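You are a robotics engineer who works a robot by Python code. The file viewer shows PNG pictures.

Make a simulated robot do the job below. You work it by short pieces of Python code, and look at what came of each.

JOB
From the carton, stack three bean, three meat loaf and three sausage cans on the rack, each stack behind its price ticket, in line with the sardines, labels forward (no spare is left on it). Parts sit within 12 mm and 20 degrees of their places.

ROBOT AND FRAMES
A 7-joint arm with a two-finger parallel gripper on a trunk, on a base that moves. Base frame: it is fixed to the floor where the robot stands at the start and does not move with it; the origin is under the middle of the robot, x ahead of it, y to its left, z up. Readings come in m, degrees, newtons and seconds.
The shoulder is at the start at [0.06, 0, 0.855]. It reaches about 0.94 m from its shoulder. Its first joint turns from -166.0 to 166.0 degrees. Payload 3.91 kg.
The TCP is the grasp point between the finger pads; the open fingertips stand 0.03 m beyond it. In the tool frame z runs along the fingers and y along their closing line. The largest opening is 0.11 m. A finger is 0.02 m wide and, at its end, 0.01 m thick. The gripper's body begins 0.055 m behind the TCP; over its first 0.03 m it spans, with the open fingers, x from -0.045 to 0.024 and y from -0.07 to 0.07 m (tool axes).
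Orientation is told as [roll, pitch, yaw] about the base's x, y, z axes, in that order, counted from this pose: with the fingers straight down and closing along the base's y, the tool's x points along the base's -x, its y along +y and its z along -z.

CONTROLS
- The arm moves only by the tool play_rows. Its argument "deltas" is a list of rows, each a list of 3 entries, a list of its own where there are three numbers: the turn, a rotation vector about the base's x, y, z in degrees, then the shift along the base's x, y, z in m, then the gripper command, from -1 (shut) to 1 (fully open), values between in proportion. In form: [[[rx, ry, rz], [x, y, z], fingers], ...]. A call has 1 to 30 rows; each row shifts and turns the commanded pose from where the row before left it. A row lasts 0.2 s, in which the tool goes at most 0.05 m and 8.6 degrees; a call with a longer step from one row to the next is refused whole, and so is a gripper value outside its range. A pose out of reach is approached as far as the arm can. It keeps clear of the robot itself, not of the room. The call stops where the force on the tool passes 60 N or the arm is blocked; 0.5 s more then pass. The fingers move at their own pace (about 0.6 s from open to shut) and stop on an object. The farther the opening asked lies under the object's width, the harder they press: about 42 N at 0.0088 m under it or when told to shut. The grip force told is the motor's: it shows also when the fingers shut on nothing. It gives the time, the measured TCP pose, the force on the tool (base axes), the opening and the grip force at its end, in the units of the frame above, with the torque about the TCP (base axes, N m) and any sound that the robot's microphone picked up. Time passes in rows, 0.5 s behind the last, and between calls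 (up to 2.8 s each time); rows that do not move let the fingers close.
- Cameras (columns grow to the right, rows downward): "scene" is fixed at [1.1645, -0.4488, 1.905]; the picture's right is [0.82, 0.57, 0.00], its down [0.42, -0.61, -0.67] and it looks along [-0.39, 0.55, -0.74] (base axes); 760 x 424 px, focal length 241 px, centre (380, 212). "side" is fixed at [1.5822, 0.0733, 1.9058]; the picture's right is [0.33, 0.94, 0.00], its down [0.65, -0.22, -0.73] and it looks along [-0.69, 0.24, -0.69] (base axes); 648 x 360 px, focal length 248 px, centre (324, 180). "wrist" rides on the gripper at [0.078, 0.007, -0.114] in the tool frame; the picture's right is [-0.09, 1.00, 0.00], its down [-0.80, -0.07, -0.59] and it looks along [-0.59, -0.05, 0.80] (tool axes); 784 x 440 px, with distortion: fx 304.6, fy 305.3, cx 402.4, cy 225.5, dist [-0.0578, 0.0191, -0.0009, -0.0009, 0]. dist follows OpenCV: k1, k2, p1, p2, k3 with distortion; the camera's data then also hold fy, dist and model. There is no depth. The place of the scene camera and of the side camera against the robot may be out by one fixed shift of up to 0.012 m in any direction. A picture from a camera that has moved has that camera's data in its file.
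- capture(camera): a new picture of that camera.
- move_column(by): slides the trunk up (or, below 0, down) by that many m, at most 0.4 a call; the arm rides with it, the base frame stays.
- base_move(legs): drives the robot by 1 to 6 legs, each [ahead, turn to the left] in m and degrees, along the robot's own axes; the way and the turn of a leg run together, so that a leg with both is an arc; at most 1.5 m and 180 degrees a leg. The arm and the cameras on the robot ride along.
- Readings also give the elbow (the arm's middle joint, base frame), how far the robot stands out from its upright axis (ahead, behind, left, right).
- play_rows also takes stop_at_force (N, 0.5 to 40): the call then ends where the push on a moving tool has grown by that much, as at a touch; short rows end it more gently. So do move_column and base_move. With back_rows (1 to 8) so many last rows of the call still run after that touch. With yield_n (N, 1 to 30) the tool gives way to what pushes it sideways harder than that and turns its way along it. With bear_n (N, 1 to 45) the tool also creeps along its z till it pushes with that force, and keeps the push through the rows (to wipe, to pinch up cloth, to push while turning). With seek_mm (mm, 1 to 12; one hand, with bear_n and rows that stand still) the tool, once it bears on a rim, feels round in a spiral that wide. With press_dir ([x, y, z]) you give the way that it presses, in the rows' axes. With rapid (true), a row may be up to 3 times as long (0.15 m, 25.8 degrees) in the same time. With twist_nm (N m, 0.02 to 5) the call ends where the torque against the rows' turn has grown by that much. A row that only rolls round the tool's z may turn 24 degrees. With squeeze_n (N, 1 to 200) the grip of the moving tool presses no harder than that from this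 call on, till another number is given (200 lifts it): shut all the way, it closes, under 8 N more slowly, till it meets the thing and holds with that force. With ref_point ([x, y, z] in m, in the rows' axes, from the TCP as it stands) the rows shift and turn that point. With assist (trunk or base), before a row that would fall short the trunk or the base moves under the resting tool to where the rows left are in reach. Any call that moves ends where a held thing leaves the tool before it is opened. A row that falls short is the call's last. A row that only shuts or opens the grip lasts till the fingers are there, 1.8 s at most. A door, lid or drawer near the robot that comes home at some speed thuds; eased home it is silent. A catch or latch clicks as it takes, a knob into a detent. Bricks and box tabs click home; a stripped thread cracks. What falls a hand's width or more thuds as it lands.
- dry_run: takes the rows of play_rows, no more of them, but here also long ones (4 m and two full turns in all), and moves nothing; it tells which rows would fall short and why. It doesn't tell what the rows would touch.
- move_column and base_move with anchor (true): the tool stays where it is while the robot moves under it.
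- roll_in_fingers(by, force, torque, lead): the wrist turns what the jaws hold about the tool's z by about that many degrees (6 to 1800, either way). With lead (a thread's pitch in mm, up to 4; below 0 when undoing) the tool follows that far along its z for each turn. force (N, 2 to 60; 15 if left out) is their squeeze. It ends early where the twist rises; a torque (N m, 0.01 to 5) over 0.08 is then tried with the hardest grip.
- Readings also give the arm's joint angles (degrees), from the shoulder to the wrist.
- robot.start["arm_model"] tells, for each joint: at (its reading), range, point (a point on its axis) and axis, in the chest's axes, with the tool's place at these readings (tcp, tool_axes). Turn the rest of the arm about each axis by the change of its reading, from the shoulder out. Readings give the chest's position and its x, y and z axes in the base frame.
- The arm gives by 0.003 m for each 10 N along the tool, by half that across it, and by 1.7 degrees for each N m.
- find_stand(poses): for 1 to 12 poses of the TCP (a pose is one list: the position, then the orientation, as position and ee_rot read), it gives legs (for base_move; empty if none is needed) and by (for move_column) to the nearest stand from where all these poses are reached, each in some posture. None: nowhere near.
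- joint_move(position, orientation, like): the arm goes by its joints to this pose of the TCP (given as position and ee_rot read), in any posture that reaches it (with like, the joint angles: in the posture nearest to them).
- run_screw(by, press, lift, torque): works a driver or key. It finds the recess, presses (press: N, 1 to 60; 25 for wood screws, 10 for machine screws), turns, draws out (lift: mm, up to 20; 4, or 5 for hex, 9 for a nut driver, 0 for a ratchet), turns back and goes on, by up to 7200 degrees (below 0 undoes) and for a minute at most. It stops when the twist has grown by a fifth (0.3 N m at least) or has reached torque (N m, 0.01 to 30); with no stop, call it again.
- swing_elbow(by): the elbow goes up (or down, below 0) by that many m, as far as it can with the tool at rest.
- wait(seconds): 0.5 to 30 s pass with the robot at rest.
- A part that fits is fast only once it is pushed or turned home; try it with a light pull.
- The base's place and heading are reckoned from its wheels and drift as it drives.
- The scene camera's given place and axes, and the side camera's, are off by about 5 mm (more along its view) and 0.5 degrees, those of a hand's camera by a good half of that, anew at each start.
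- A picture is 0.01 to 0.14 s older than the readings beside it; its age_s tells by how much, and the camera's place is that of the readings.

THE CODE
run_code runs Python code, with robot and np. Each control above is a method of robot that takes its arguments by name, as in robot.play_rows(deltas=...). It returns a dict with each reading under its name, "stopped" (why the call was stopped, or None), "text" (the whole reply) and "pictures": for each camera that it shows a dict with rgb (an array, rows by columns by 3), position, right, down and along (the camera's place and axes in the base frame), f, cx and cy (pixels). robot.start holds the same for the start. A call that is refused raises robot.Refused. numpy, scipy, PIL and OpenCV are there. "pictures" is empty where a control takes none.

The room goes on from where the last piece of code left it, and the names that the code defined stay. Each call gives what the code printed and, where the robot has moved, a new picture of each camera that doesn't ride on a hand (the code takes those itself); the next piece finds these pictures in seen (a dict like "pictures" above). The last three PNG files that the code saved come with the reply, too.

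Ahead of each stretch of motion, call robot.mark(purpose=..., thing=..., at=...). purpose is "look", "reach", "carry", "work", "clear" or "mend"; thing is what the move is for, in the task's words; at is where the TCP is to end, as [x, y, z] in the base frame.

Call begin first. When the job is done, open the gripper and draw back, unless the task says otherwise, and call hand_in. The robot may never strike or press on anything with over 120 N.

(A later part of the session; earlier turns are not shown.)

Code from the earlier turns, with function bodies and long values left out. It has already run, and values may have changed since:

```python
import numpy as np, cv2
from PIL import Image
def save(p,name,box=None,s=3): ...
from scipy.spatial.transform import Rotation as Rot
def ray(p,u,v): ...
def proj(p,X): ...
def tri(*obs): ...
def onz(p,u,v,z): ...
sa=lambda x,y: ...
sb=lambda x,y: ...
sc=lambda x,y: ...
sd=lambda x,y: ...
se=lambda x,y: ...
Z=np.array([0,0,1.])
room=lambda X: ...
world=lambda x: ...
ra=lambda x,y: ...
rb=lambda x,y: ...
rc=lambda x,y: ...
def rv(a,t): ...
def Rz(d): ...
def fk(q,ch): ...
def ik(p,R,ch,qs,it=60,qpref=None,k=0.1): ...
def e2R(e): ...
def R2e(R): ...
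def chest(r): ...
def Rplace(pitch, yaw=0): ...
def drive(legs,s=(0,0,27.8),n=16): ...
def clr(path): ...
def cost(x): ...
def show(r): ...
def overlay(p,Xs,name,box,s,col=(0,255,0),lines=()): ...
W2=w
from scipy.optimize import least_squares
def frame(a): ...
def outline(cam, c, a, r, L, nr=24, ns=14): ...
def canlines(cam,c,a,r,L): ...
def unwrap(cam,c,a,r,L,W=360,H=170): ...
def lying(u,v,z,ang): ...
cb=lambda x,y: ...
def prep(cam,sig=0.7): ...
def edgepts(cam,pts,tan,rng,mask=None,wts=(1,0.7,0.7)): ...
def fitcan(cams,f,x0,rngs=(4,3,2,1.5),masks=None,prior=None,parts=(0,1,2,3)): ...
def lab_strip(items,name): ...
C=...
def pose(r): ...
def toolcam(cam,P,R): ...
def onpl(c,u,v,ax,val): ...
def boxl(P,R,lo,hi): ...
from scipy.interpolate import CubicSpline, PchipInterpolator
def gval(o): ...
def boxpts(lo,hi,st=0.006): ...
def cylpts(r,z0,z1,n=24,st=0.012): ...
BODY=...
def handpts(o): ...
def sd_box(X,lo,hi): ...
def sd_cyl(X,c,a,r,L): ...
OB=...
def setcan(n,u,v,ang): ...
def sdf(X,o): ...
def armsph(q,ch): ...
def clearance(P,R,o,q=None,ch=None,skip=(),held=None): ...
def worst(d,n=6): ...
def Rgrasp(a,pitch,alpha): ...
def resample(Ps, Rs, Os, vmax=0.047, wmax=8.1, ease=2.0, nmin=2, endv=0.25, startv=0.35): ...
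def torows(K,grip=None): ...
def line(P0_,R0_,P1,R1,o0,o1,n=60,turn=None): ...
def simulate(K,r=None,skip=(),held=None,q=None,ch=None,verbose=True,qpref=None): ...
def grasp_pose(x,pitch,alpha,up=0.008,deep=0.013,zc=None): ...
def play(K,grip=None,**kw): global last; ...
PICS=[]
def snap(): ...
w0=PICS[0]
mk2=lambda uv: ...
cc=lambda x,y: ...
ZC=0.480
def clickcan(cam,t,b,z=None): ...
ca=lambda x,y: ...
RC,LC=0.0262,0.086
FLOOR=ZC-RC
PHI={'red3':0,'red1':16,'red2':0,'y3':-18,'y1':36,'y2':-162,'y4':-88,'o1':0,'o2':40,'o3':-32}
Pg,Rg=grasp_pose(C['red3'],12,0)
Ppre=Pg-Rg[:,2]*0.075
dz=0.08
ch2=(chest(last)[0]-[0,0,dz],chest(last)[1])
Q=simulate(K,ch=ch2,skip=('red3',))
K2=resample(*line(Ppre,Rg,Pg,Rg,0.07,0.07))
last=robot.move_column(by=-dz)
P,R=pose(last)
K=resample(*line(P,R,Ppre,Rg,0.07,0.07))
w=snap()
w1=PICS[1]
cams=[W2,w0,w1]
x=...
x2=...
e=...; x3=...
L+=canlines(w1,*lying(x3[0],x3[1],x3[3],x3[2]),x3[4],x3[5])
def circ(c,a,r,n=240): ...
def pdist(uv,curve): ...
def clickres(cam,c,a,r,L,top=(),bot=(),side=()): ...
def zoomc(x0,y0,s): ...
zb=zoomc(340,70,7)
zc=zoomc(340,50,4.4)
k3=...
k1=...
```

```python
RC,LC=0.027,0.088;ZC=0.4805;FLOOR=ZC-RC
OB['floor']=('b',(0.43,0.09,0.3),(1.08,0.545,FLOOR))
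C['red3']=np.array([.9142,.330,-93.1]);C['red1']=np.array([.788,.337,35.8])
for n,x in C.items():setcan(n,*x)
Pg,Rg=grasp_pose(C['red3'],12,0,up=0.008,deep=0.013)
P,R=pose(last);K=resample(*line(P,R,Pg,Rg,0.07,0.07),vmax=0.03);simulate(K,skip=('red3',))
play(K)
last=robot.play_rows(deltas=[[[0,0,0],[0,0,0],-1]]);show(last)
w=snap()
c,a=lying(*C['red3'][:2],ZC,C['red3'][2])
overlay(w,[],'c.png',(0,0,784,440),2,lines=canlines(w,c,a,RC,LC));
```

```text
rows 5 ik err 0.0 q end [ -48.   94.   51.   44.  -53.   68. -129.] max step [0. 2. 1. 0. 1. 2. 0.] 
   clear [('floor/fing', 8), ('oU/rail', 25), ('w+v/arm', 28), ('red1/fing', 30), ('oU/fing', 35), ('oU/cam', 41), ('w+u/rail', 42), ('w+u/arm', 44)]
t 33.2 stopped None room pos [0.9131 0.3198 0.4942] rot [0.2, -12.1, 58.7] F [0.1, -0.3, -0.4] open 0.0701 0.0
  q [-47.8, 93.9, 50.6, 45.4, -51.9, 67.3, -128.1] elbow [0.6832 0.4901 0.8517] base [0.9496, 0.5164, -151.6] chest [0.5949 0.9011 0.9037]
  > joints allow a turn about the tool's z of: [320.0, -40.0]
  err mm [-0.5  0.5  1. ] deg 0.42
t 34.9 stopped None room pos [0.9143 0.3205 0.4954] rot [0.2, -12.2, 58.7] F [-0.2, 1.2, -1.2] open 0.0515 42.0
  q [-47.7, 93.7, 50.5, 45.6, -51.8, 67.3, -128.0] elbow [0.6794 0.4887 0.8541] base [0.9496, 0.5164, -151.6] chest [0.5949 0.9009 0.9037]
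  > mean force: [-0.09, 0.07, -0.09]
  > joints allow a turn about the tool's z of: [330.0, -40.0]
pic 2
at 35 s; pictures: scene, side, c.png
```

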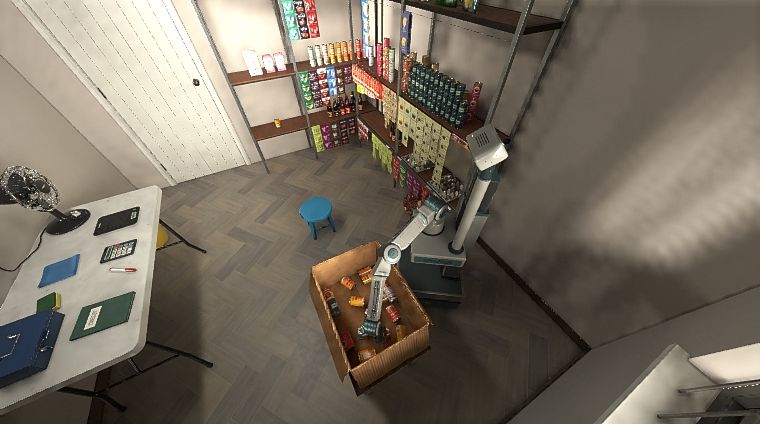

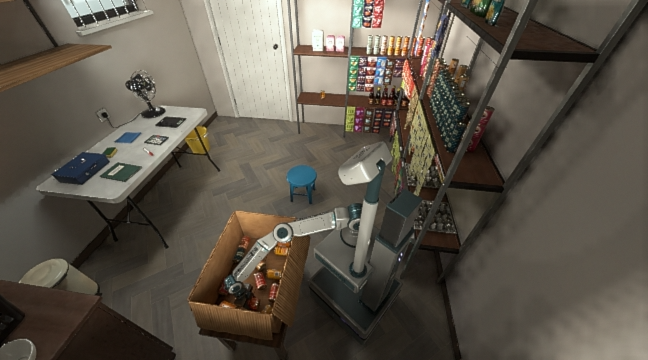

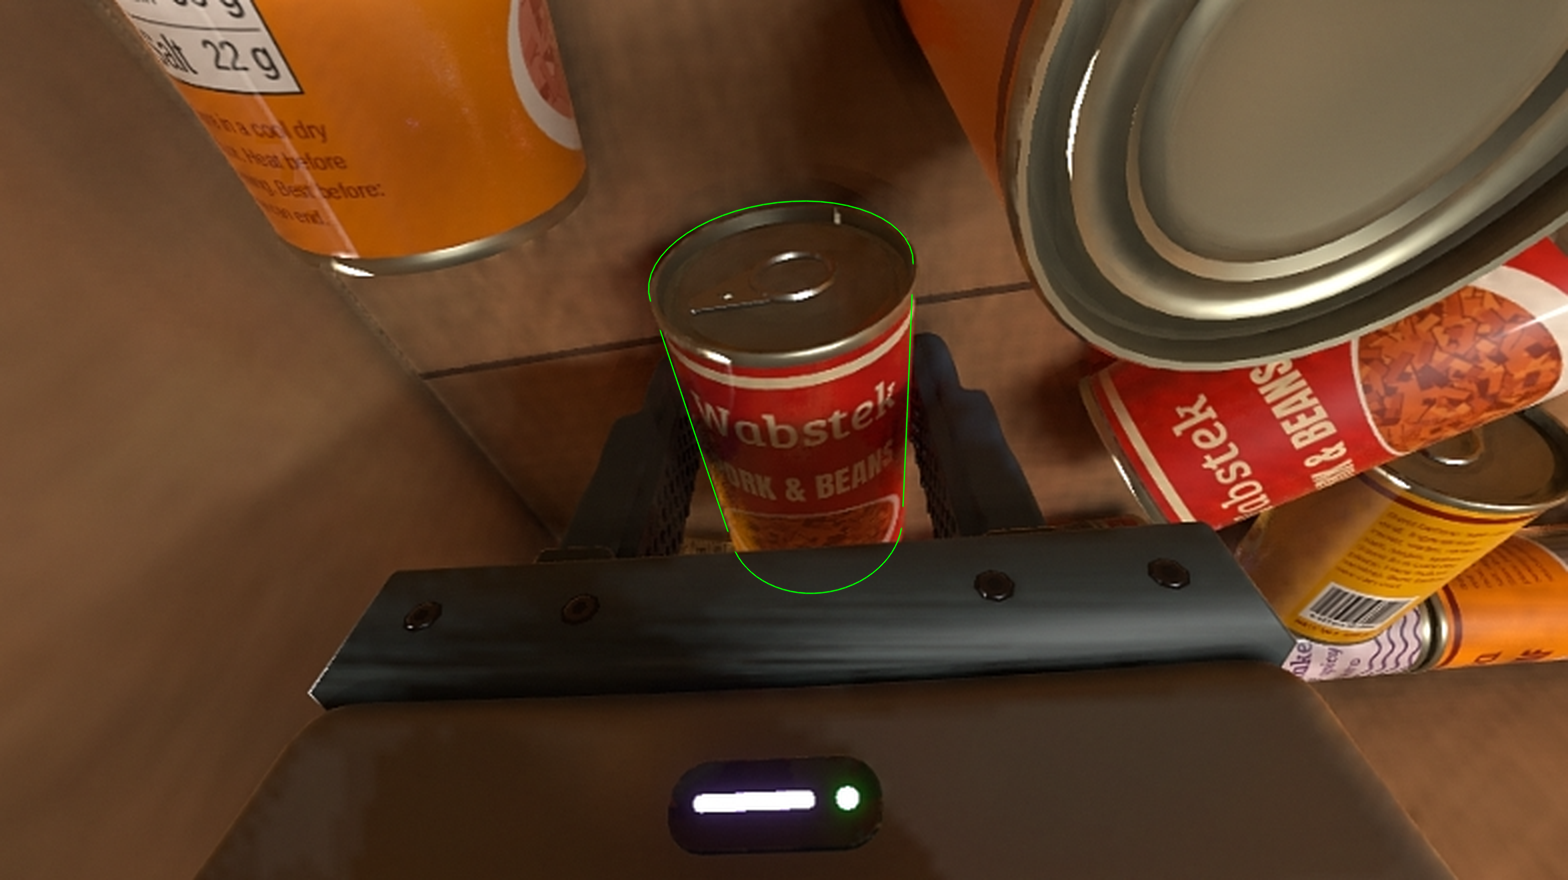

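```python
w2=PICS[2]
def fit_held(w,c0,a0,rngs=(4,3,2,1.5),free_pitch=False):
    # can centred between the pads; unknown: x,z of centre in tool (and small y, pitch)
    P,R=w['P'],w['R'];ct=R.T@(c0-P);at=R.T@a0;p0=np.degrees(np.arctan2(-at[2],at[0]))
    def f(x):
        p=np.radians(x[3]);return P+R@x[:3],R@np.array([np.cos(p),0,-np.sin(p)]),RC,LC
    mk=lambda uv:uv[:,1]<255
    x,e=fitcan([w],f,[ct[0],0,ct[2],p0],masks=[mk],prior=np.array([.003,.002,.002,3 if free_pitch else 0.05]),rngs=rngs,parts=(0,1,2))
    p=np.radians(x[3]);print('held',x,'before',ct,round(e,2))
    return (x[:3],np.array([np.cos(p),0,-np.sin(p)])),f(x)
held,m=fit_held(w2,c,a)
overlay(w2,[],'c.png',(290,80,500,290),5,lines=canlines(w2,*m))
def place_pose(held,u,v,zbottom,psi):
    p=np.degrees(np.arctan2(-held[1][2],held[1][0]));R=Rplace(p,psi)
    return world([u,v,zbottom+LC/2])-R@(held[0]*[1,0,1]),R
def track(poses,q,ch,n=6):
    out=[];P0_,R0_=fk(q,ch)[:2]
    for P,R in poses:
        for a,b,_ in list(zip(*line(P0_,R0_,P,R,0,0,n)))[1:]: q,e=ik(a,b,ch,q,it=30)
        assert e<2e-3,e
        out.append(q);P0_,R0_=P,R
    return out
def jpath(qs,ch,start=None,end=None,n=240):
    qs=np.array(qs);d=[0]
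    for a,b in zip(qs[:-1],qs[1:]):
        F=[fk(a+(b-a)*t,ch)[:2] for t in np.linspace(0,1,8)]
        d.append(d[-1]+sum(max(np.linalg.norm(y[0]-x[0])/0.047,np.degrees(Rot.from_matrix(y[1]@x[1].T).magnitude())/8.1) for x,y in zip(F[:-1],F[1:]))**0.85+1e-6)
    cs=PchipInterpolator(d,qs) if len(qs)<3 else CubicSpline(d,qs,bc_type='natural');t=np.linspace(0,d[-1],n)
    F=[fk(q,ch)[:2] for q in cs(t)];Ps=np.array([f[0] for f in F]);Rs=np.array([f[1] for f in F])
    for tgt,i,wt in ((start,0,np.clip(1-t/d[1],0,1)),(end,-1,np.clip(1-(d[-1]-t)/(d[-1]-d[-2]),0,1))):
        if tgt is not None:
            dP=tgt[0]-Ps[i];dr=Rot.from_matrix(tgt[1]@Rs[i].T).as_rotvec()
            Ps=Ps+np.outer(wt,dP);Rs=Rot.from_rotvec(np.outer(wt,dr)).as_matrix()@Rs
    return Ps,Rs,t/d[-1]
ch=chest(last);P,R=pose(last);qn=ik(P,R,ch,np.radians(last['joint angles']))[0]
SHELF=1.06
lift=track([(P+world([0,0,0.05]),R),(P+world([-0.01,0.0,0.15]),R),(P+world([-0.08,0.0,0.31]),R)],qn,ch)
Pp,Rp=place_pose(held,0.16,1.07,SHELF+0.075,0)
for seed in ([95,10,0,100,-75,45,-90],[80,20,20,100,-85,45,-90],[60,25,40,100,-85,45,-90]):
    qp,e=ik(Pp,Rp,ch,np.radians(seed));print(np.degrees(qp).round(),e,room(fk(qp,ch)[2][3]))
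print(np.degrees(lift).round())
qp,e=ik(Pp,Rp,ch,np.radians([85,10,10,100,-75,45,-90]))
Ps,Rs,t=jpath([qn]+lift+[qp],ch,(P,R),(Pp,Rp))
K=resample(Ps,Rs,np.full(len(Ps),0.052));Q=simulate(K,skip=('red3','floor'),held=held)
for k,q in list(zip(K,Q))[::3]:print(room(k[0]).round(3),room(k[1][:,2]).round(2),q.round())
```

```text
held [-0.007   0.0011  0.0167 12.2001] before [-0.0061  0.0006  0.0166] 0.3
[ 73.   2.  17. 102. -79.  87. -76.] 3.8490382102696364e-08 [0.5087 0.8555 1.282 ]
[ 74.   2.  18. 102. -79.  87. -76.] 2.4671388638466123e-08 [0.5087 0.8559 1.282 ]
[ 77.   2.  21. 102. -79.  87. -76.] 8.608633463711246e-09 [0.5087 0.8567 1.2819]
[[ -46.   88.   51.   51.  -51.   69. -126.]
 [ -42.   78.   54.   60.  -48.   74. -123.]
 [ -30.   62.   61.   70.  -42.   83. -125.]]
rows 38 ik err 0.0 q end [ 62.   2.   5. 102. -78.  87. -76.] max step [4. 5. 3. 5. 2. 2. 2.] 
   clear [('oU/rail', 27), ('w+v/arm', 32), ('y4/can', 32), ('o5/can', 36), ('oU/can', 37), ('red1/fing', 39), ('w+u/rail', 41), ('oU/cam', 42)]
[0.914 0.32  0.495] [ 0.01  0.21 -0.98] [ -48.   94.   51.   45.  -52.   68. -128.]
[0.912 0.321 0.588] [ 0.01  0.21 -0.98] [ -44.   83.   52.   56.  -50.   71. -124.]
[0.881 0.32  0.722] [ 0.02  0.22 -0.98] [ -37.   70.   57.   65.  -45.   78. -123.]
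[0.807 0.321 0.837] [-0.01  0.2  -0.98] [ -27.   58.   62.   72.  -41.   85. -125.]
[0.694 0.326 0.913] [-0.11  0.16 -0.98] [ -15.   47.   62.   78.  -39.   90. -124.]
[0.564 0.34  0.956] [-0.25  0.14 -0.96] [  -3.   37.   59.   83.  -41.   93. -121.]
[0.435 0.374 0.986] [-0.39  0.19 -0.9 ] [   8.   30.   54.   87.  -44.   93. -117.]
[0.315 0.436 1.013] [-0.49  0.3  -0.82] [  18.   24.   47.   90.  -48.   93. -111.]
[0.214 0.524 1.041] [-0.53  0.45 -0.72] [  26.   19.   39.   93.  -53.   92. -105.]
[0.141 0.636 1.073] [-0.51  0.61 -0.61] [ 35.  14.  31.  95. -58.  91. -99.]
[0.102 0.763 1.106] [-0.42  0.77 -0.49] [ 43.  10.  23.  97. -64.  89. -92.]
[0.102 0.895 1.142] [-0.26  0.89 -0.36] [ 51.   7.  15.  99. -70.  88. -85.]
[0.141 1.021 1.179] [-0.06  0.97 -0.24] [ 59.   3.   8. 101. -77.  87. -78.]
at 35 s; pictures: c.png
```

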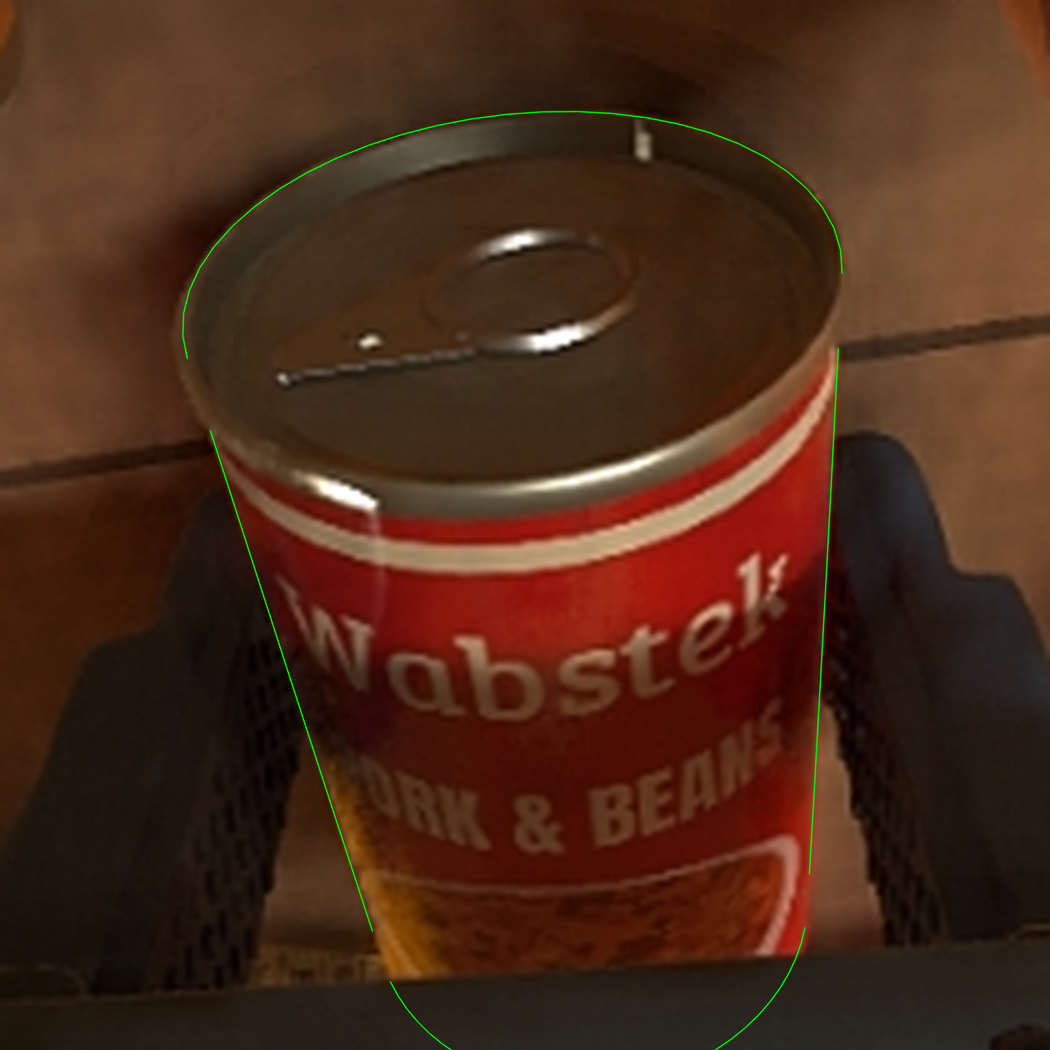

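```python
def chunks(Ps,Rs,Os,brk=None,vmax=0.048):
    vm=np.broadcast_to(vmax,(len(Ps),))
    K=resample(Ps,Rs,Os,vmax=vm)
    if len(K)<=31:return [K]
    cand=range(10,len(Ps)-10,2);cand=sorted(cand,key=lambda i:abs(i-(brk if brk is not None else len(Ps)//2)))
    for i in cand:
        A=resample(Ps[:i+1],Rs[:i+1],Os[:i+1],vmax=vm[:i+1],endv=0.5,ease=1.5);B=resample(Ps[i:],Rs[i:],Os[i:],vmax=vm[i:],startv=0.5,ease=1.5)
        if len(A)<=31 and len(B)<=31:return [A,B]
    raise Exception('too long')
def playall(KK,grip=None):
    global last
    for K in KK:
        last=robot.play_rows(deltas=torows(K,grip))
        if last['stopped']:break
    show(last);P,R=pose(last)
    print('  err mm',(room(P-K[-1][0])*1000).round(1),'deg',np.degrees(Rot.from_matrix(R@K[-1][1].T).magnitude()).round(2))
    return last
join=lambda KK:KK[0]+[k for K in KK[1:] for k in K[1:]]
KK=chunks(Ps,Rs,np.full(len(Ps),0.052),brk=int(np.argmax(Ps[:,2]>0.85)));print([len(k)-1 for k in KK])
print(robot.dry_run(deltas=torows(join(KK)[::2]+[KK[-1][-1]],-1))['text'])
del OB['red3']
robot.mark(purpose='carry',thing='bean can',at=place_pose(held,0.178,1.345,SHELF,0)[0].tolist())
playall(KK,-1)
w=snap();save(w,'c.png',None,2)
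```

```text
[10, 28]
every row is in reach
t 36.7 stopped stopped in row 8: the held thing left the tool; the commanded pose is now the measured one room pos [0.8847 0.3173 0.7107] rot [-0.2, -12.2, 59.2] F [-1.3, -0.6, -0.6] open 0.0 30.9
  q [-37.4, 71.7, 56.4, 65.0, -46.3, 76.1, -123.2] elbow [0.6172 0.4837 1.0151] base [0.9496, 0.5164, -151.6] chest [0.5981 0.8973 0.9134]
  > joints allow a turn about the tool's z of: [340.0, -50.0]
  > stopped in row 8: the held thing left the tool; the commanded pose is now the measured one
  err mm [  89.8   -4.2 -137.8] deg 2.86
pic 3
at 37 s; pictures: scene, side, c.png
```

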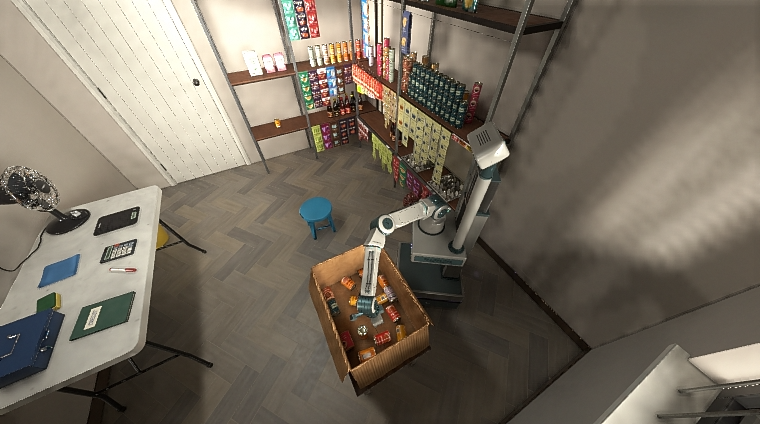

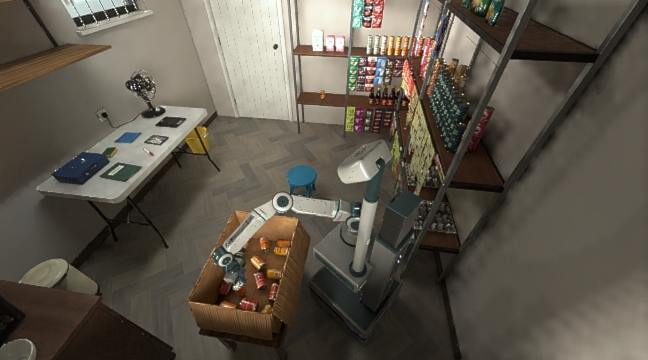

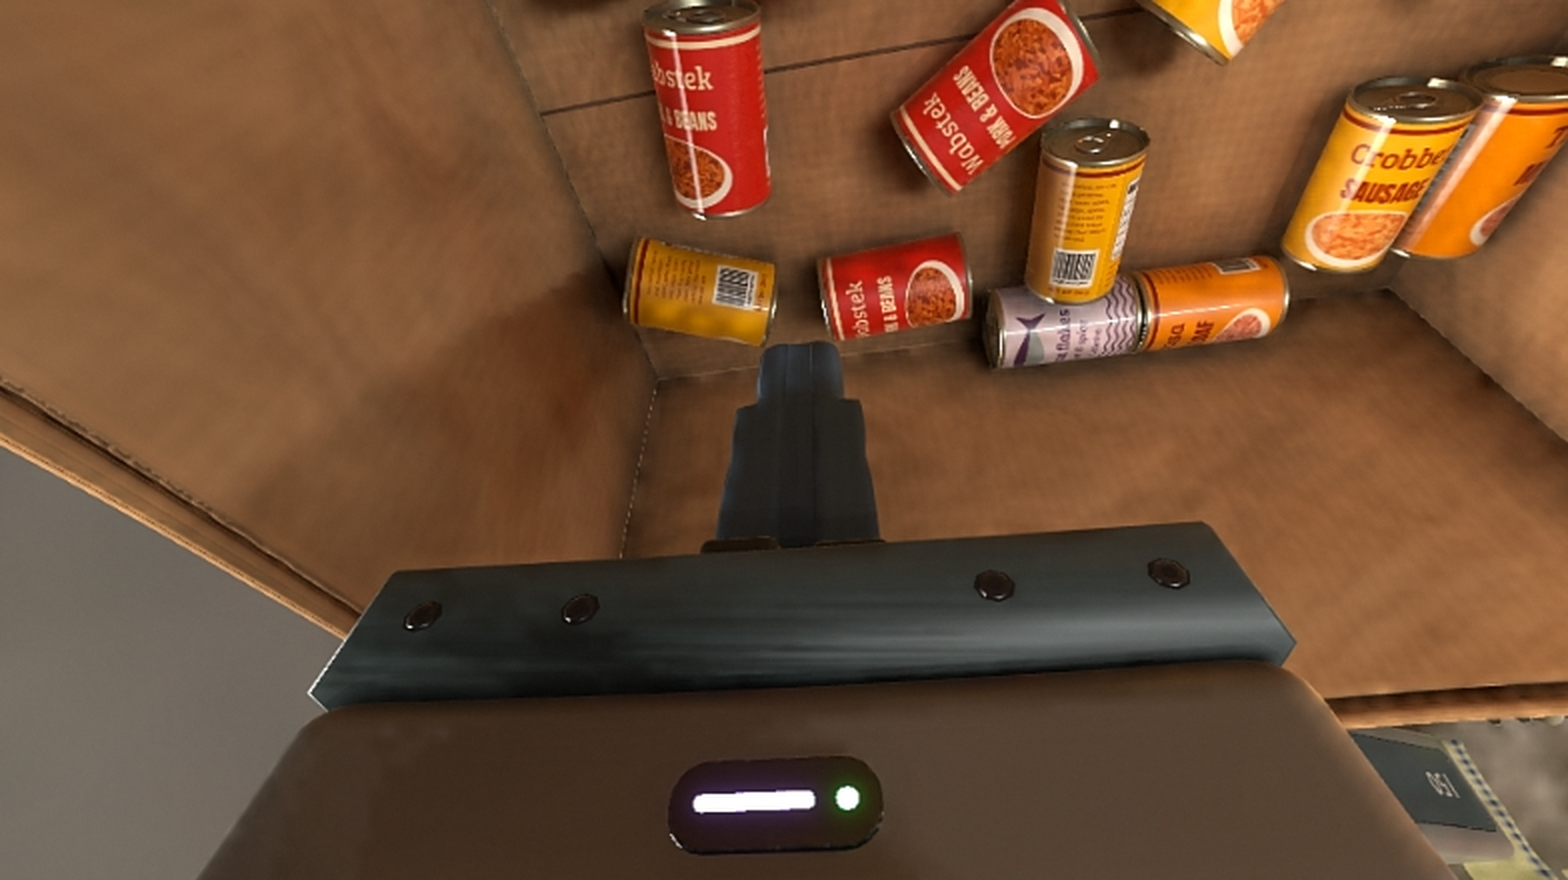

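```python
print(last['text'])
r=robot.capture(camera='wrist');print(r['text'])
w=r['pictures']['wrist'];w['P'],w['R']=pose(last);w['o']=0;PICS.append(w)
print(np.abs(w['rgb'].astype(int)-PICS[3]['rgb']).max(2)[:120,310:400].mean(),np.abs(w['rgb'].astype(int)-PICS[3]['rgb']).max(2)[:120,440:530].mean())
x0=clickcan(w,(351,7),(361,98));print(x0)
x,e=fitcan([w],lambda x:(*lying(x[0],x[1],ZC,x[2]),RC,LC),x0,prior=np.array([.01,.01,5]),rngs=(3,2,1.5));print(x,e)
L=canlines(w,*lying(x[0],x[1],ZC,x[2]),RC,LC)
for n in ['red1','red2','y2','y3','y4','o2','o3','lav','y1']: L+=canlines(w,*lying(*C[n][:2],ZC,C[n][2]),RC,LC)
overlay(w,[],'a.png',(290,0,784,220),3.2,lines=L);lab_strip([('red3',w,*lying(x[0],x[1],ZC,x[2]))],'b.png')
save(w,'c.png',(340,160,460,290),8)
```

```text
time: 36.7
position: [0.9306, -0.1319, 0.7107]
ee_rot: [-0.2, -12.2, 59.2]
ft_force: [-1.3, -0.6, -0.6]
moment: [0.01, 0.03, 0.01]
opening: 0.0
gripper_force: 30.9
joint angles: [-37.4, 71.7, 56.4, 65.0, -46.3, 76.1, -123.2]
elbow: [0.7716, 0.14, 1.0151]
joints allow a turn about the tool's z of: [340.0, -50.0]
trunk travel left (down, up): [-0.352, 0.258]
robot x, y, heading: [0.9496, 0.5164, -151.6]
stands out: [0.44, 0.257, 0.635, 0.258]
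chest position: [0.9476, 0.5148, 0.9134]
chest axes: [[-0.8803, -0.4744, 0.0001], [0.4744, -0.8803, -0.0016], [0.0009, -0.0013, 1.0]]
stopped in row 8: the held thing left the tool; the commanded pose is now the measured one
taken
1.855925925925926 1.8631481481481482
[  0.9277   0.3266 -97.5249]
[  0.9274   0.3227 -96.9581] 0.39642185762680954
at 37 s; pictures: a.png, b.png, c.png
```

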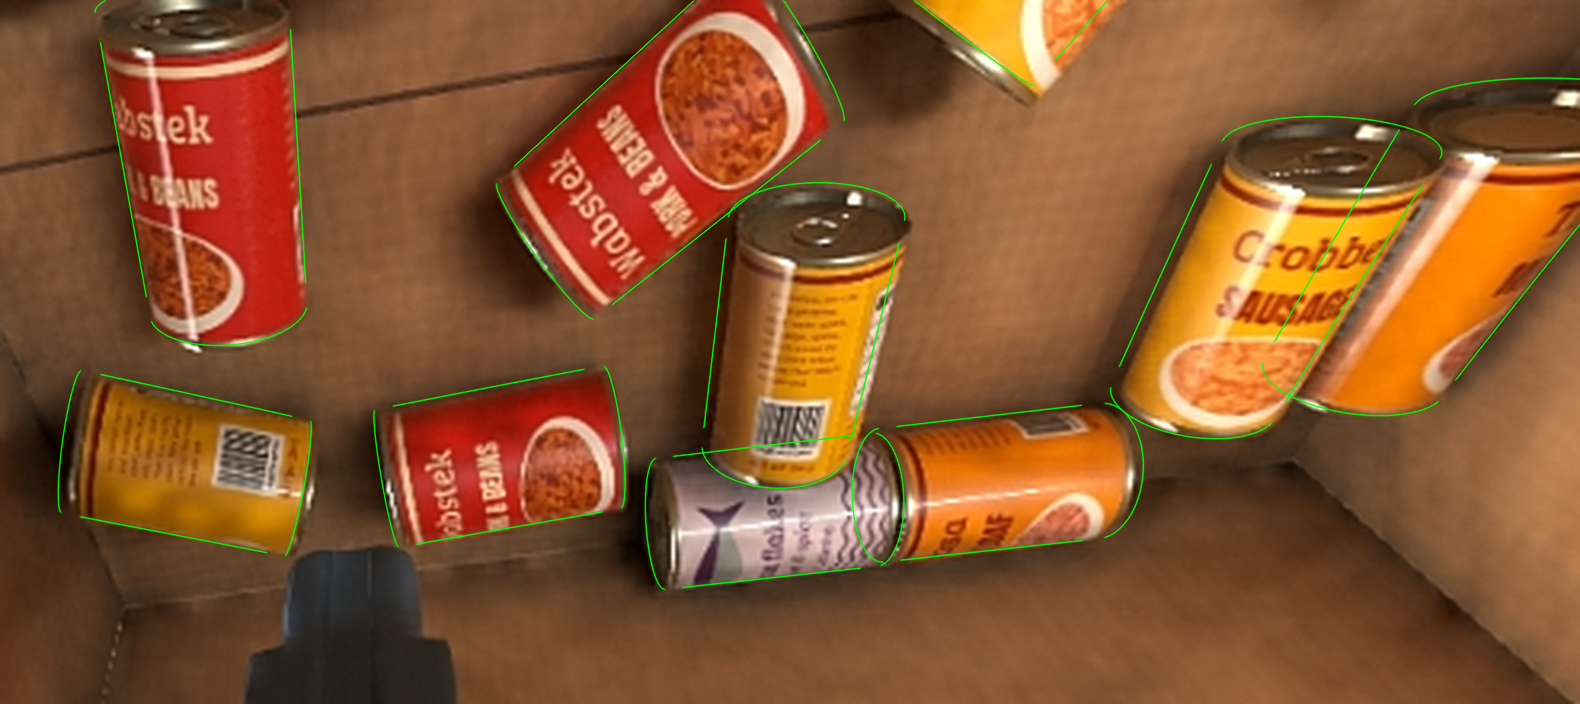

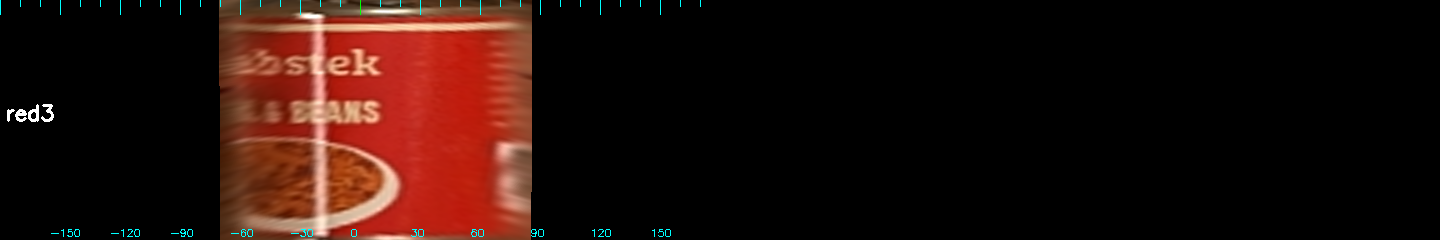

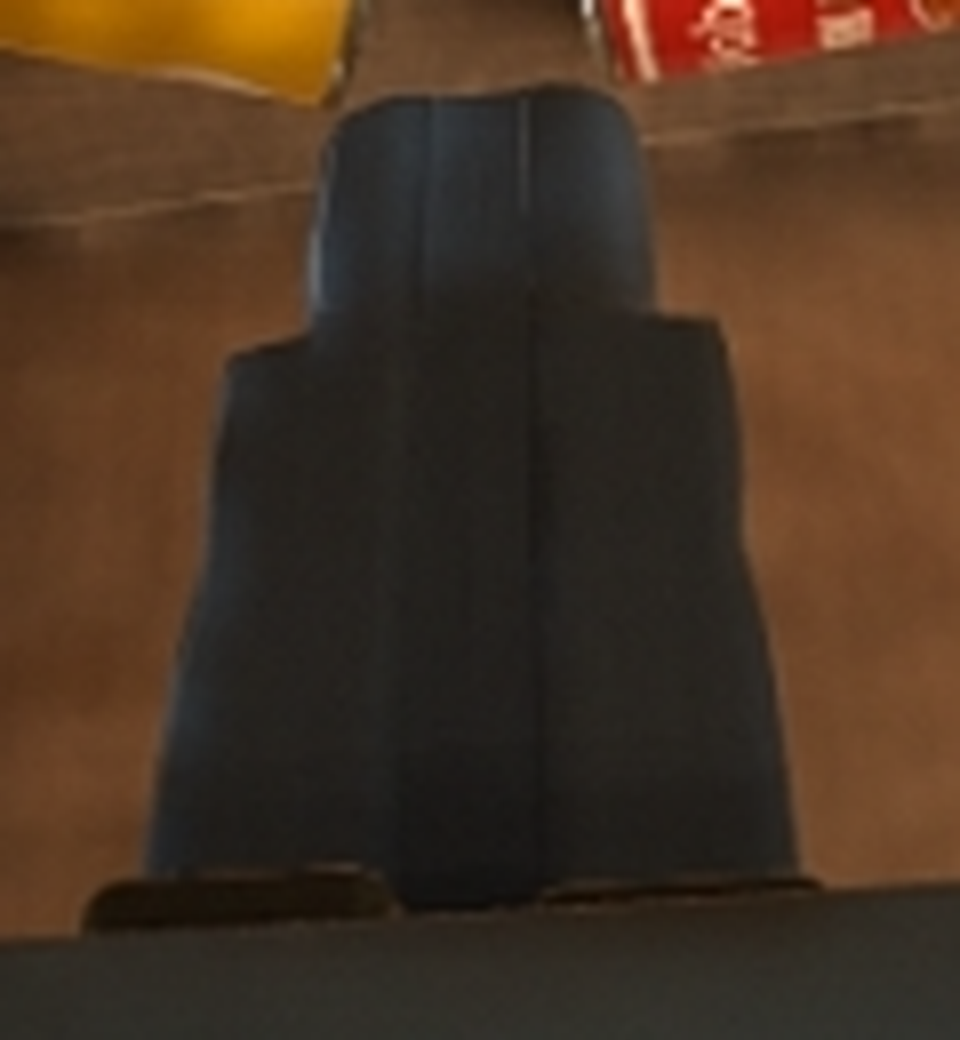

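```python
TIP=0.026
def handpts(o):
    f=np.vstack([boxpts((-0.01,o/2,-0.003),(0.01,o/2+0.009,TIP),0.005),boxpts((-0.01,o/2,-0.055),(0.01,o/2+0.0145,-0.003),0.006)])
    return dict(BODY,fing=np.vstack([f,f*[1,-1,1]]))
C['red3']=np.array([.9274,.325,-97.2]);PHI['red3']=-42;setcan('red3',*C['red3']);setcan('o5',0.978,0.213,-90)
Pg,Rg=grasp_pose(C['red3'],12,-7,up=0.003,deep=0.006)
Ppre=Pg-Rg[:,2]*0.035
P,R=pose(last);ch=chest(last)
Ps,Rs,Os=line(P,R,Ppre,Rg,0.066,0.066);t=np.linspace(0,1,len(Ps))
Ps=np.array(Ps);Ps[:,:2]=P[:2]+(Ppre-P)[:2]*(1-(1-t)**2)[:,None]
Rs=[Rot.from_rotvec(Rot.from_matrix(Rg@R.T).as_rotvec()*(1-(1-x)**2)).as_matrix()@R for x in t]
K=resample(Ps,Rs,Os,vmax=0.04);Q=simulate(K)
K2=resample(*line(Ppre,Rg,Pg,Rg,0.066,0.066));simulate(K2,q=np.radians(Q[-1]));
```

```text
rows 8 ik err 0.0 q end [ -55.   96.   49.   32.  -50.   77. -126.] max step [3. 4. 2. 6. 1. 0. 2.] 
   clear [('w+u/arm', 5), ('red3/fing', 8), ('w+u/rail', 13), ('w+v/arm', 28), ('w+u/j7', 29), ('w+u/fing', 34), ('floor/fing', 34), ('o5/fing', 40)]
rows 3 ik err 0.0 q end [ -56.   99.   49.   30.  -51.   75. -127.] max step [0. 2. 0. 1. 0. 1. 0.] 
   clear [('floor/fing', 0), ('w+u/arm', 5), ('red3/fing', 6), ('w+v/arm', 7), ('w+u/rail', 13), ('red3/rail', 28), ('w+u/j7', 29), ('o5/rail', 30)]
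at 37 s; pictures: none, as the robot has not moved
```

```python
def approach_path(P,R,Ppre,Rg,o):
    Ps,Rs,Os=line(P,R,Ppre,Rg,o,o);t=np.linspace(0,1,len(Ps))
    Ps=np.array(Ps);Ps[:,:2]=P[:2]+(Ppre-P)[:2]*(1-(1-t)**2)[:,None]
    Rs=[Rot.from_rotvec(Rot.from_matrix(Rg@R.T).as_rotvec()*(1-(1-x)**2)).as_matrix()@R for x in t]
    return Ps,Rs,Os
for pitch,al in [(12,0),(12,-3),(8,-3),(8,0)]:
    Pg,Rg=grasp_pose(C['red3'],pitch,al,up=0.003,deep=0.004);Ppre=Pg-Rg[:,2]*0.035
    K=resample(*approach_path(P,R,Ppre,Rg,0.066),vmax=0.04);Q=simulate(K,verbose=False)
    print(pitch,al);K2=resample(*line(Ppre,Rg,Pg,Rg,0.066,0.066));simulate(K2,q=np.radians(Q[-1]));
```

```text
12 0
rows 3 ik err 0.0 q end [ -50.   96.   50.   42.  -51.   66. -126.] max step [1. 2. 0. 1. 0. 1. 0.] 
   clear [('floor/fing', 3), ('red3/fing', 6), ('w+v/arm', 25), ('red3/rail', 26), ('w+u/rail', 28), ('oU/rail', 31), ('oU/cam', 33), ('w+u/arm', 33)]
12 -3
rows 3 ik err 0.0 q end [ -52.   97.   50.   37.  -51.   70. -126.] max step [1. 2. 0. 1. 0. 1. 0.] 
   clear [('floor/fing', 1), ('red3/fing', 6), ('w+v/arm', 18), ('w+u/arm', 22), ('w+u/rail', 23), ('red3/rail', 26), ('o5/rail', 32), ('oU/rail', 32)]
8 -3
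rows 3 ik err 0.0 q end [ -51.   95.   48.   44.  -54.   65. -121.] max step [1. 2. 0. 2. 0. 1. 0.] 
   clear [('floor/fing', 2), ('red3/fing', 6), ('w+u/rail', 21), ('w+u/arm', 21), ('red3/rail', 28), ('w+v/arm', 35), ('o5/rail', 36), ('oU/rail', 36)]
8 0
rows 3 ik err 0.0 q end [ -49.   94.   48.   48.  -54.   61. -121.] max step [1. 2. 0. 2. 0. 1. 1.] 
   clear [('floor/fing', 4), ('red3/fing', 6), ('w+u/rail', 28), ('red3/rail', 28), ('w+u/arm', 33), ('oU/rail', 36), ('red3/box', 38), ('o5/rail', 38)]
at 37 s; pictures: none, as the robot has not moved
```

```python
Pg,Rg=grasp_pose(C['red3'],12,0,up=0.003,deep=0.004);Ppre=Pg-Rg[:,2]*0.035
K=resample(*approach_path(P,R,Ppre,Rg,0.066),vmax=0.04)
robot.mark(purpose='mend',thing='bean can',at=Pg.tolist())
play(K)
w=snap()
def refit(w,n,z=None,rngs=(7,5,3,2,1.5),parts=(0,1,2),mk=None,box=(250,30,560,290)):
    mk=mk or (lambda uv:uv[:,1]<255)
    x,e=fitcan([w],lambda x:(*lying(x[0],x[1],x[3],x[2]),RC-0.0003,LC),[*C[n],z or ZC],prior=np.array([.004,.004,3,.0005]),rngs=rngs,parts=parts,masks=[mk]);print(n,'was',C[n],'now',x,round(e,2))
    c,a=lying(x[0],x[1],x[3],x[2])
    im=overlay(w,[],None,box,3.4,lines=canlines(w,c,a,RC,LC));lab_strip([(n,w,c,a)],'b.png');Image.fromarray(im).save('c.png')
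    return x
x=refit(w,'red3')
```

```text
t 39.4 stopped None room pos [0.9272 0.3141 0.5189] rot [-0.3, -12.1, 55.0] F [0.4, 0.0, 0.6] open 0.066 0.0
  q [-49.4, 92.7, 49.4, 43.5, -48.4, 67.5, -125.6] elbow [0.6884 0.4945 0.872 ] base [0.9496, 0.5164, -151.6] chest [0.5956 0.8984 0.9146]
  > joints allow a turn about the tool's z of: [320.0, -50.0]
  err mm [1.2 0.1 0.3] deg 0.32
pic 5
red3 was [  0.9274   0.325  -97.2   ] now [  0.929    0.3252 -96.7333   0.4802] 0.35
at 39 s; pictures: scene, side, b.png, c.png
```

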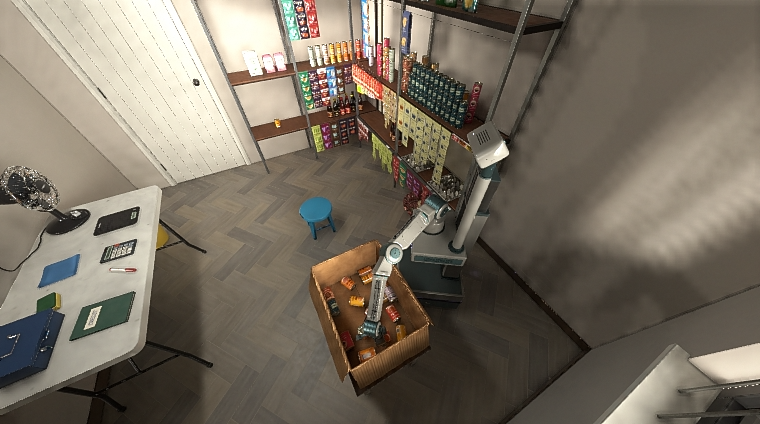

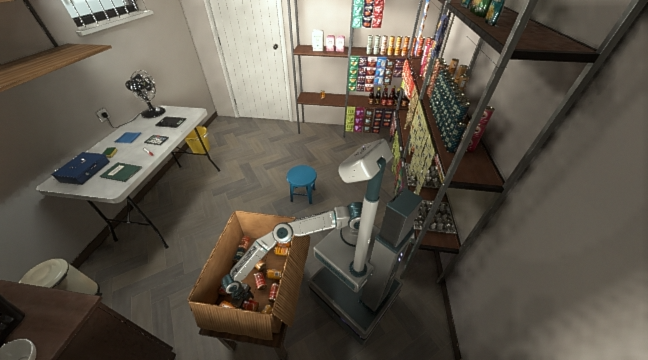

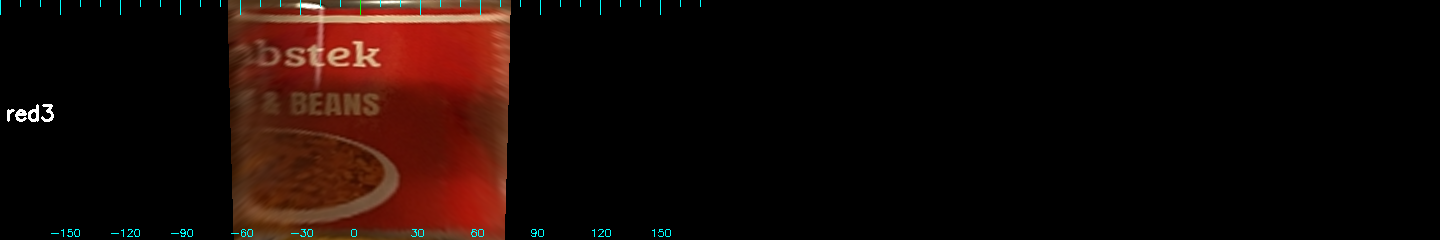

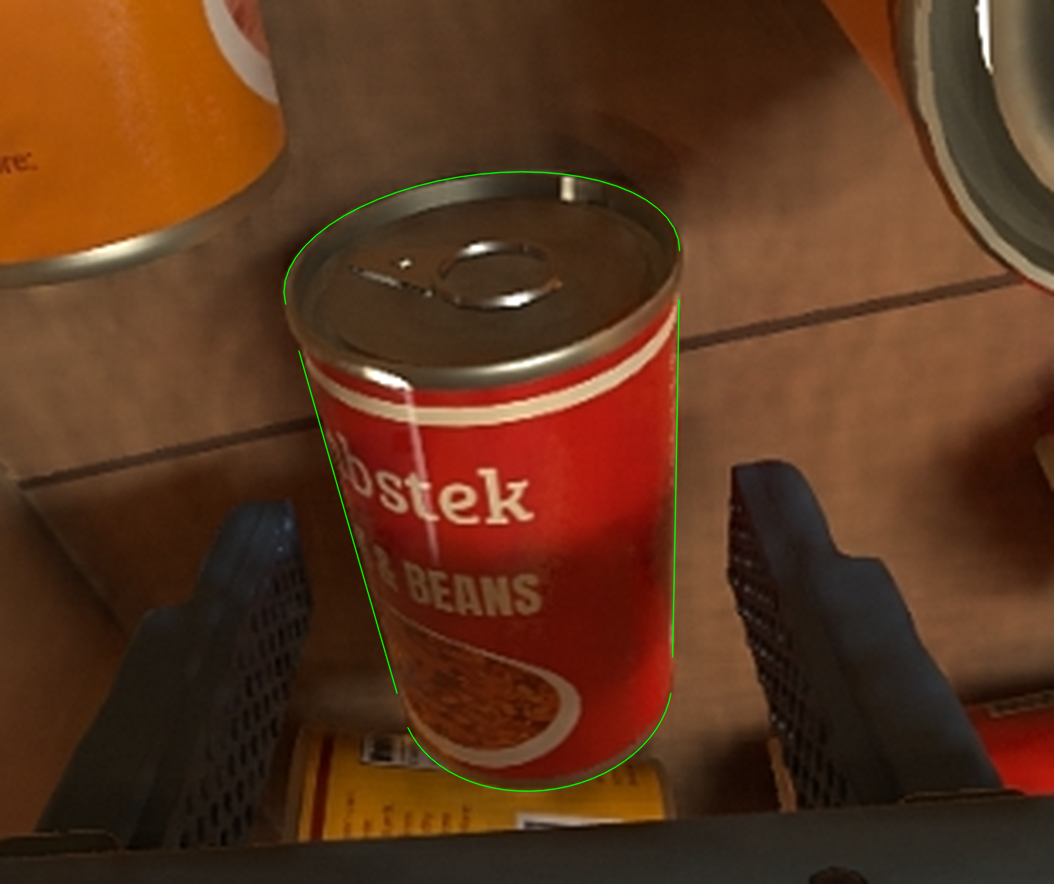

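```python
C['red3']=x[:3];setcan('red3',*C['red3'])
Pg,Rg=grasp_pose(C['red3'],12,0,up=0.003,deep=-0.004)
P,R=pose(last);g=gval(0.066)
n=9;d=(Pg-P)/n;dr=np.degrees(Rot.from_matrix(Rg@R.T).as_rotvec())/n
rows=[[dr.tolist(),d.tolist(),g] for _ in range(n)]+[[[0,0,0],[0,0,0.003],g]]
last=robot.play_rows(deltas=rows,stop_at_force=4,back_rows=1);show(last)
print('axis in tool',pose(last)[1].T@(world([*C['red3'][:2],ZC])-pose(last)[0]))
```

```text
t 42.1 stopped None room pos [0.9283 0.3224 0.4883] rot [-0.1, -11.6, 55.3] F [-0.2, -0.1, -0.8] open 0.066 0.0
  q [-50.6, 95.4, 48.2, 41.9, -48.8, 65.5, -126.2] elbow [0.6989 0.4975 0.8555] base [0.9496, 0.5164, -151.6] chest [0.5955 0.8984 0.9146]
  > joints allow a turn about the tool's z of: [320.0, -50.0]
  > a touch in row 9; it went on from row 10
axis in tool [-0.0013 -0.0003  0.0082]
at 42 s; pictures: scene, side
```

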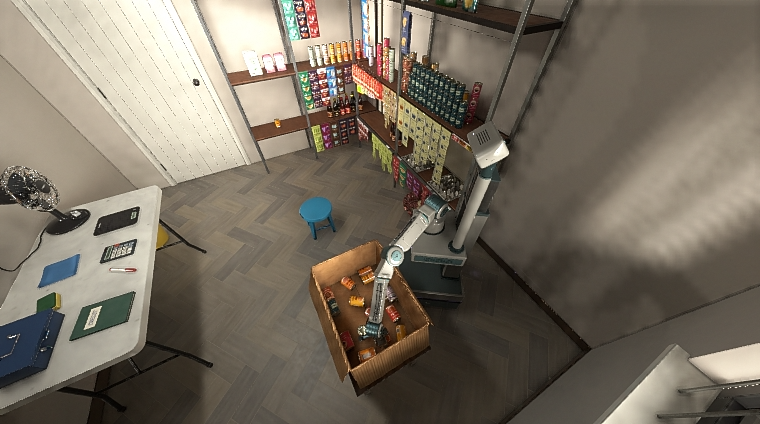

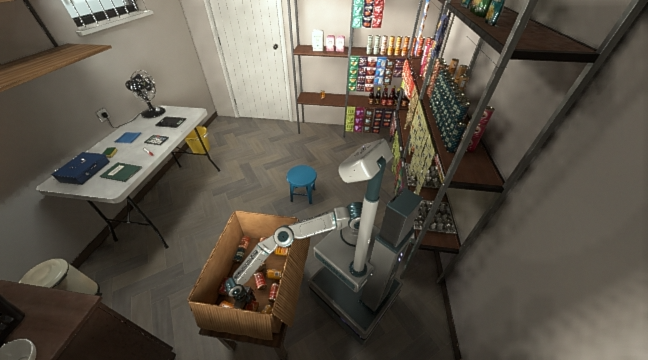

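```python
last=robot.play_rows(deltas=[[[0,0,0],[0,0,0],-1]]);show(last)
w=snap();c,a=lying(*C['red3'][:2],ZC,C['red3'][2])
held,m=fit_held(w,c,a);wg=w
overlay(w,[],'c.png',(290,80,500,290),5,lines=canlines(w,*m));
```

```text
t 43.1 stopped None room pos [0.9282 0.3228 0.4898] rot [0.3, -11.9, 55.2] F [0.5, 0.3, 1.2] open 0.0521 42.1
  q [-50.9, 95.5, 48.2, 41.3, -48.6, 66.1, -126.2] elbow [0.6984 0.4964 0.8513] base [0.9496, 0.5164, -151.6] chest [0.5955 0.8984 0.9146]
  > mean force: [-0.39, 0.09, 0.8]
  > joints allow a turn about the tool's z of: [320.0, -50.0]
pic 6
held [-0.0017 -0.0012  0.0101 11.8996] before [-0.0006 -0.0005  0.0096] 0.3
at 43 s; pictures: scene, side, c.png
```

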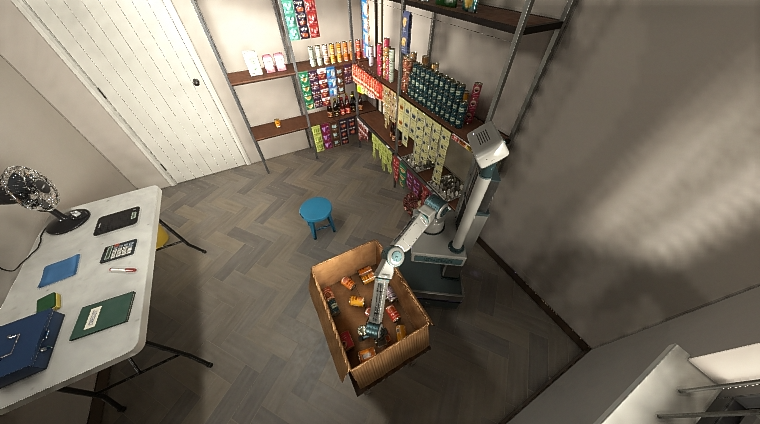

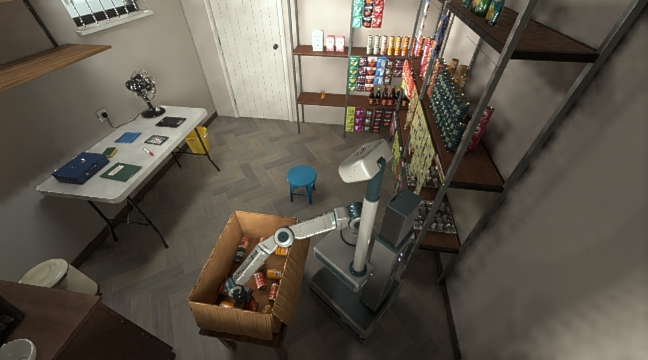

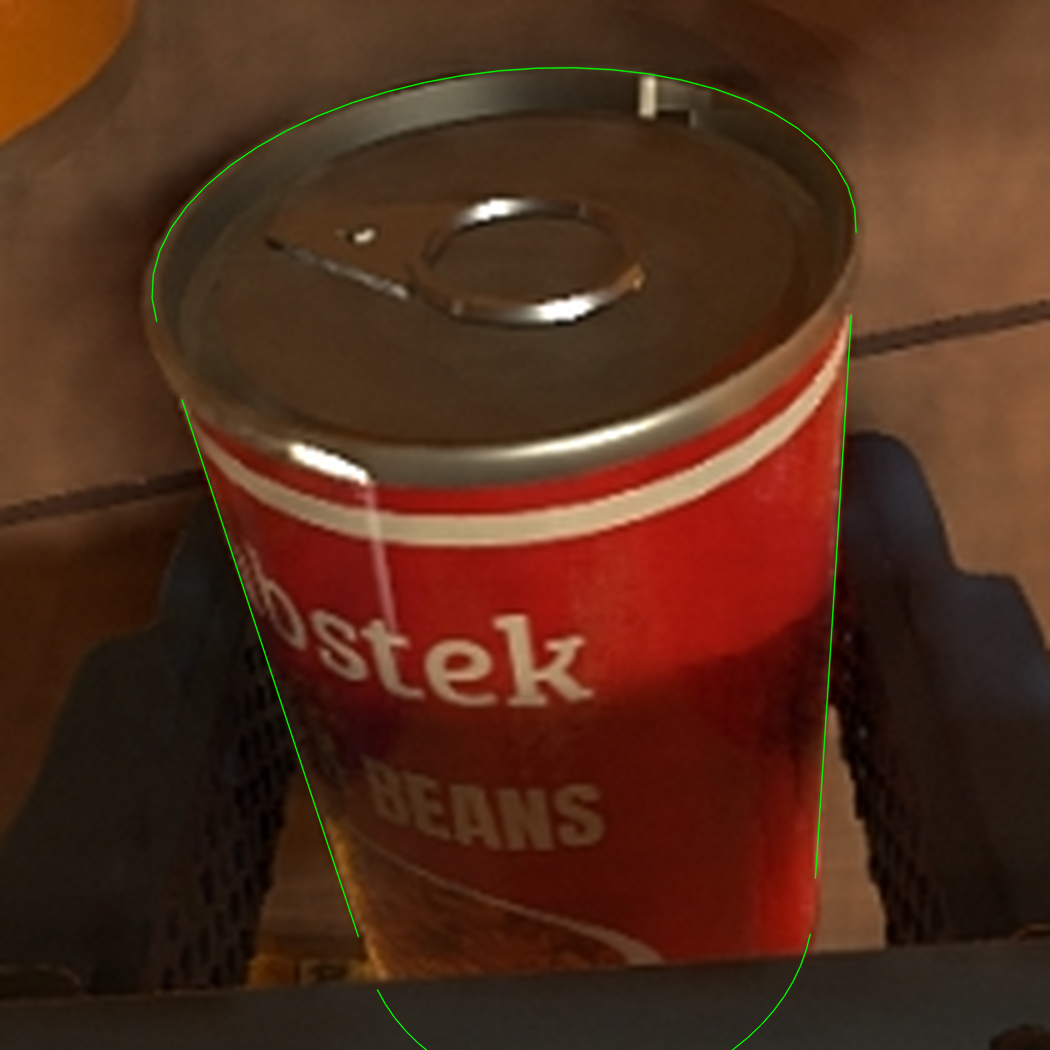

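```python
P,R=pose(last)
robot.mark(purpose='carry',thing='bean can',at=place_pose(held,0.178,1.345,SHELF,36)[0].tolist())
K=resample(*line(P,R,P+world([-0.002,0,0.05]),R,0.052,0.052),vmax=0.02)
play(K,-1)
w=snap()
held2,m=fit_held(w,w['P']+w['R']@held[0],w['R']@held[1])
def canflow(wa,wb,box=(335,110,450,265)):
    x0,y0,x1,y1=box;A=cv2.cvtColor(wa['rgb'],cv2.COLOR_RGB2GRAY);B=cv2.cvtColor(wb['rgb'],cv2.COLOR_RGB2GRAY)
    out=[]
    for (a0,b0,a1,b1) in [(355,175,430,225),(370,215,425,262)]:
        T=cv2.resize(A[b0:b1,a0:a1],None,fx=4,fy=4,interpolation=cv2.INTER_CUBIC);I=cv2.resize(B[b0-10:b1+10,a0-10:a1+10],None,fx=4,fy=4,interpolation=cv2.INTER_CUBIC)
        m=cv2.matchTemplate(I,T,cv2.TM_CCOEFF_NORMED);_,v,_,l=cv2.minMaxLoc(m);out.append((l[0]/4-10,l[1]/4-10,round(v,2)))
    return out
print(canflow(wg,w))
overlay(w,[],'c.png',(290,80,500,290),5,lines=canlines(w,*m));
```

```text
t 44.5 stopped None room pos [0.9252 0.323  0.5402] rot [0.2, -11.9, 55.3] F [-0.5, -0.6, -1.9] open 0.0521 41.7
  q [-48.1, 88.8, 48.2, 49.7, -47.7, 66.6, -123.2] elbow [0.6831 0.4885 0.8963] base [0.9496, 0.5164, -151.6] chest [0.5956 0.8983 0.9146]
  > joints allow a turn about the tool's z of: [320.0, -50.0]
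  err mm [-1.   0.2  0.4] deg 0.13
pic 7
held [-0.0023 -0.0021  0.0129 11.8989] before [-0.0017 -0.0012  0.0101] 0.42
[(0.0, 0.0, 0.99), (0.0, 0.0, 0.96)]
at 44 s; pictures: scene, side, c.png
```

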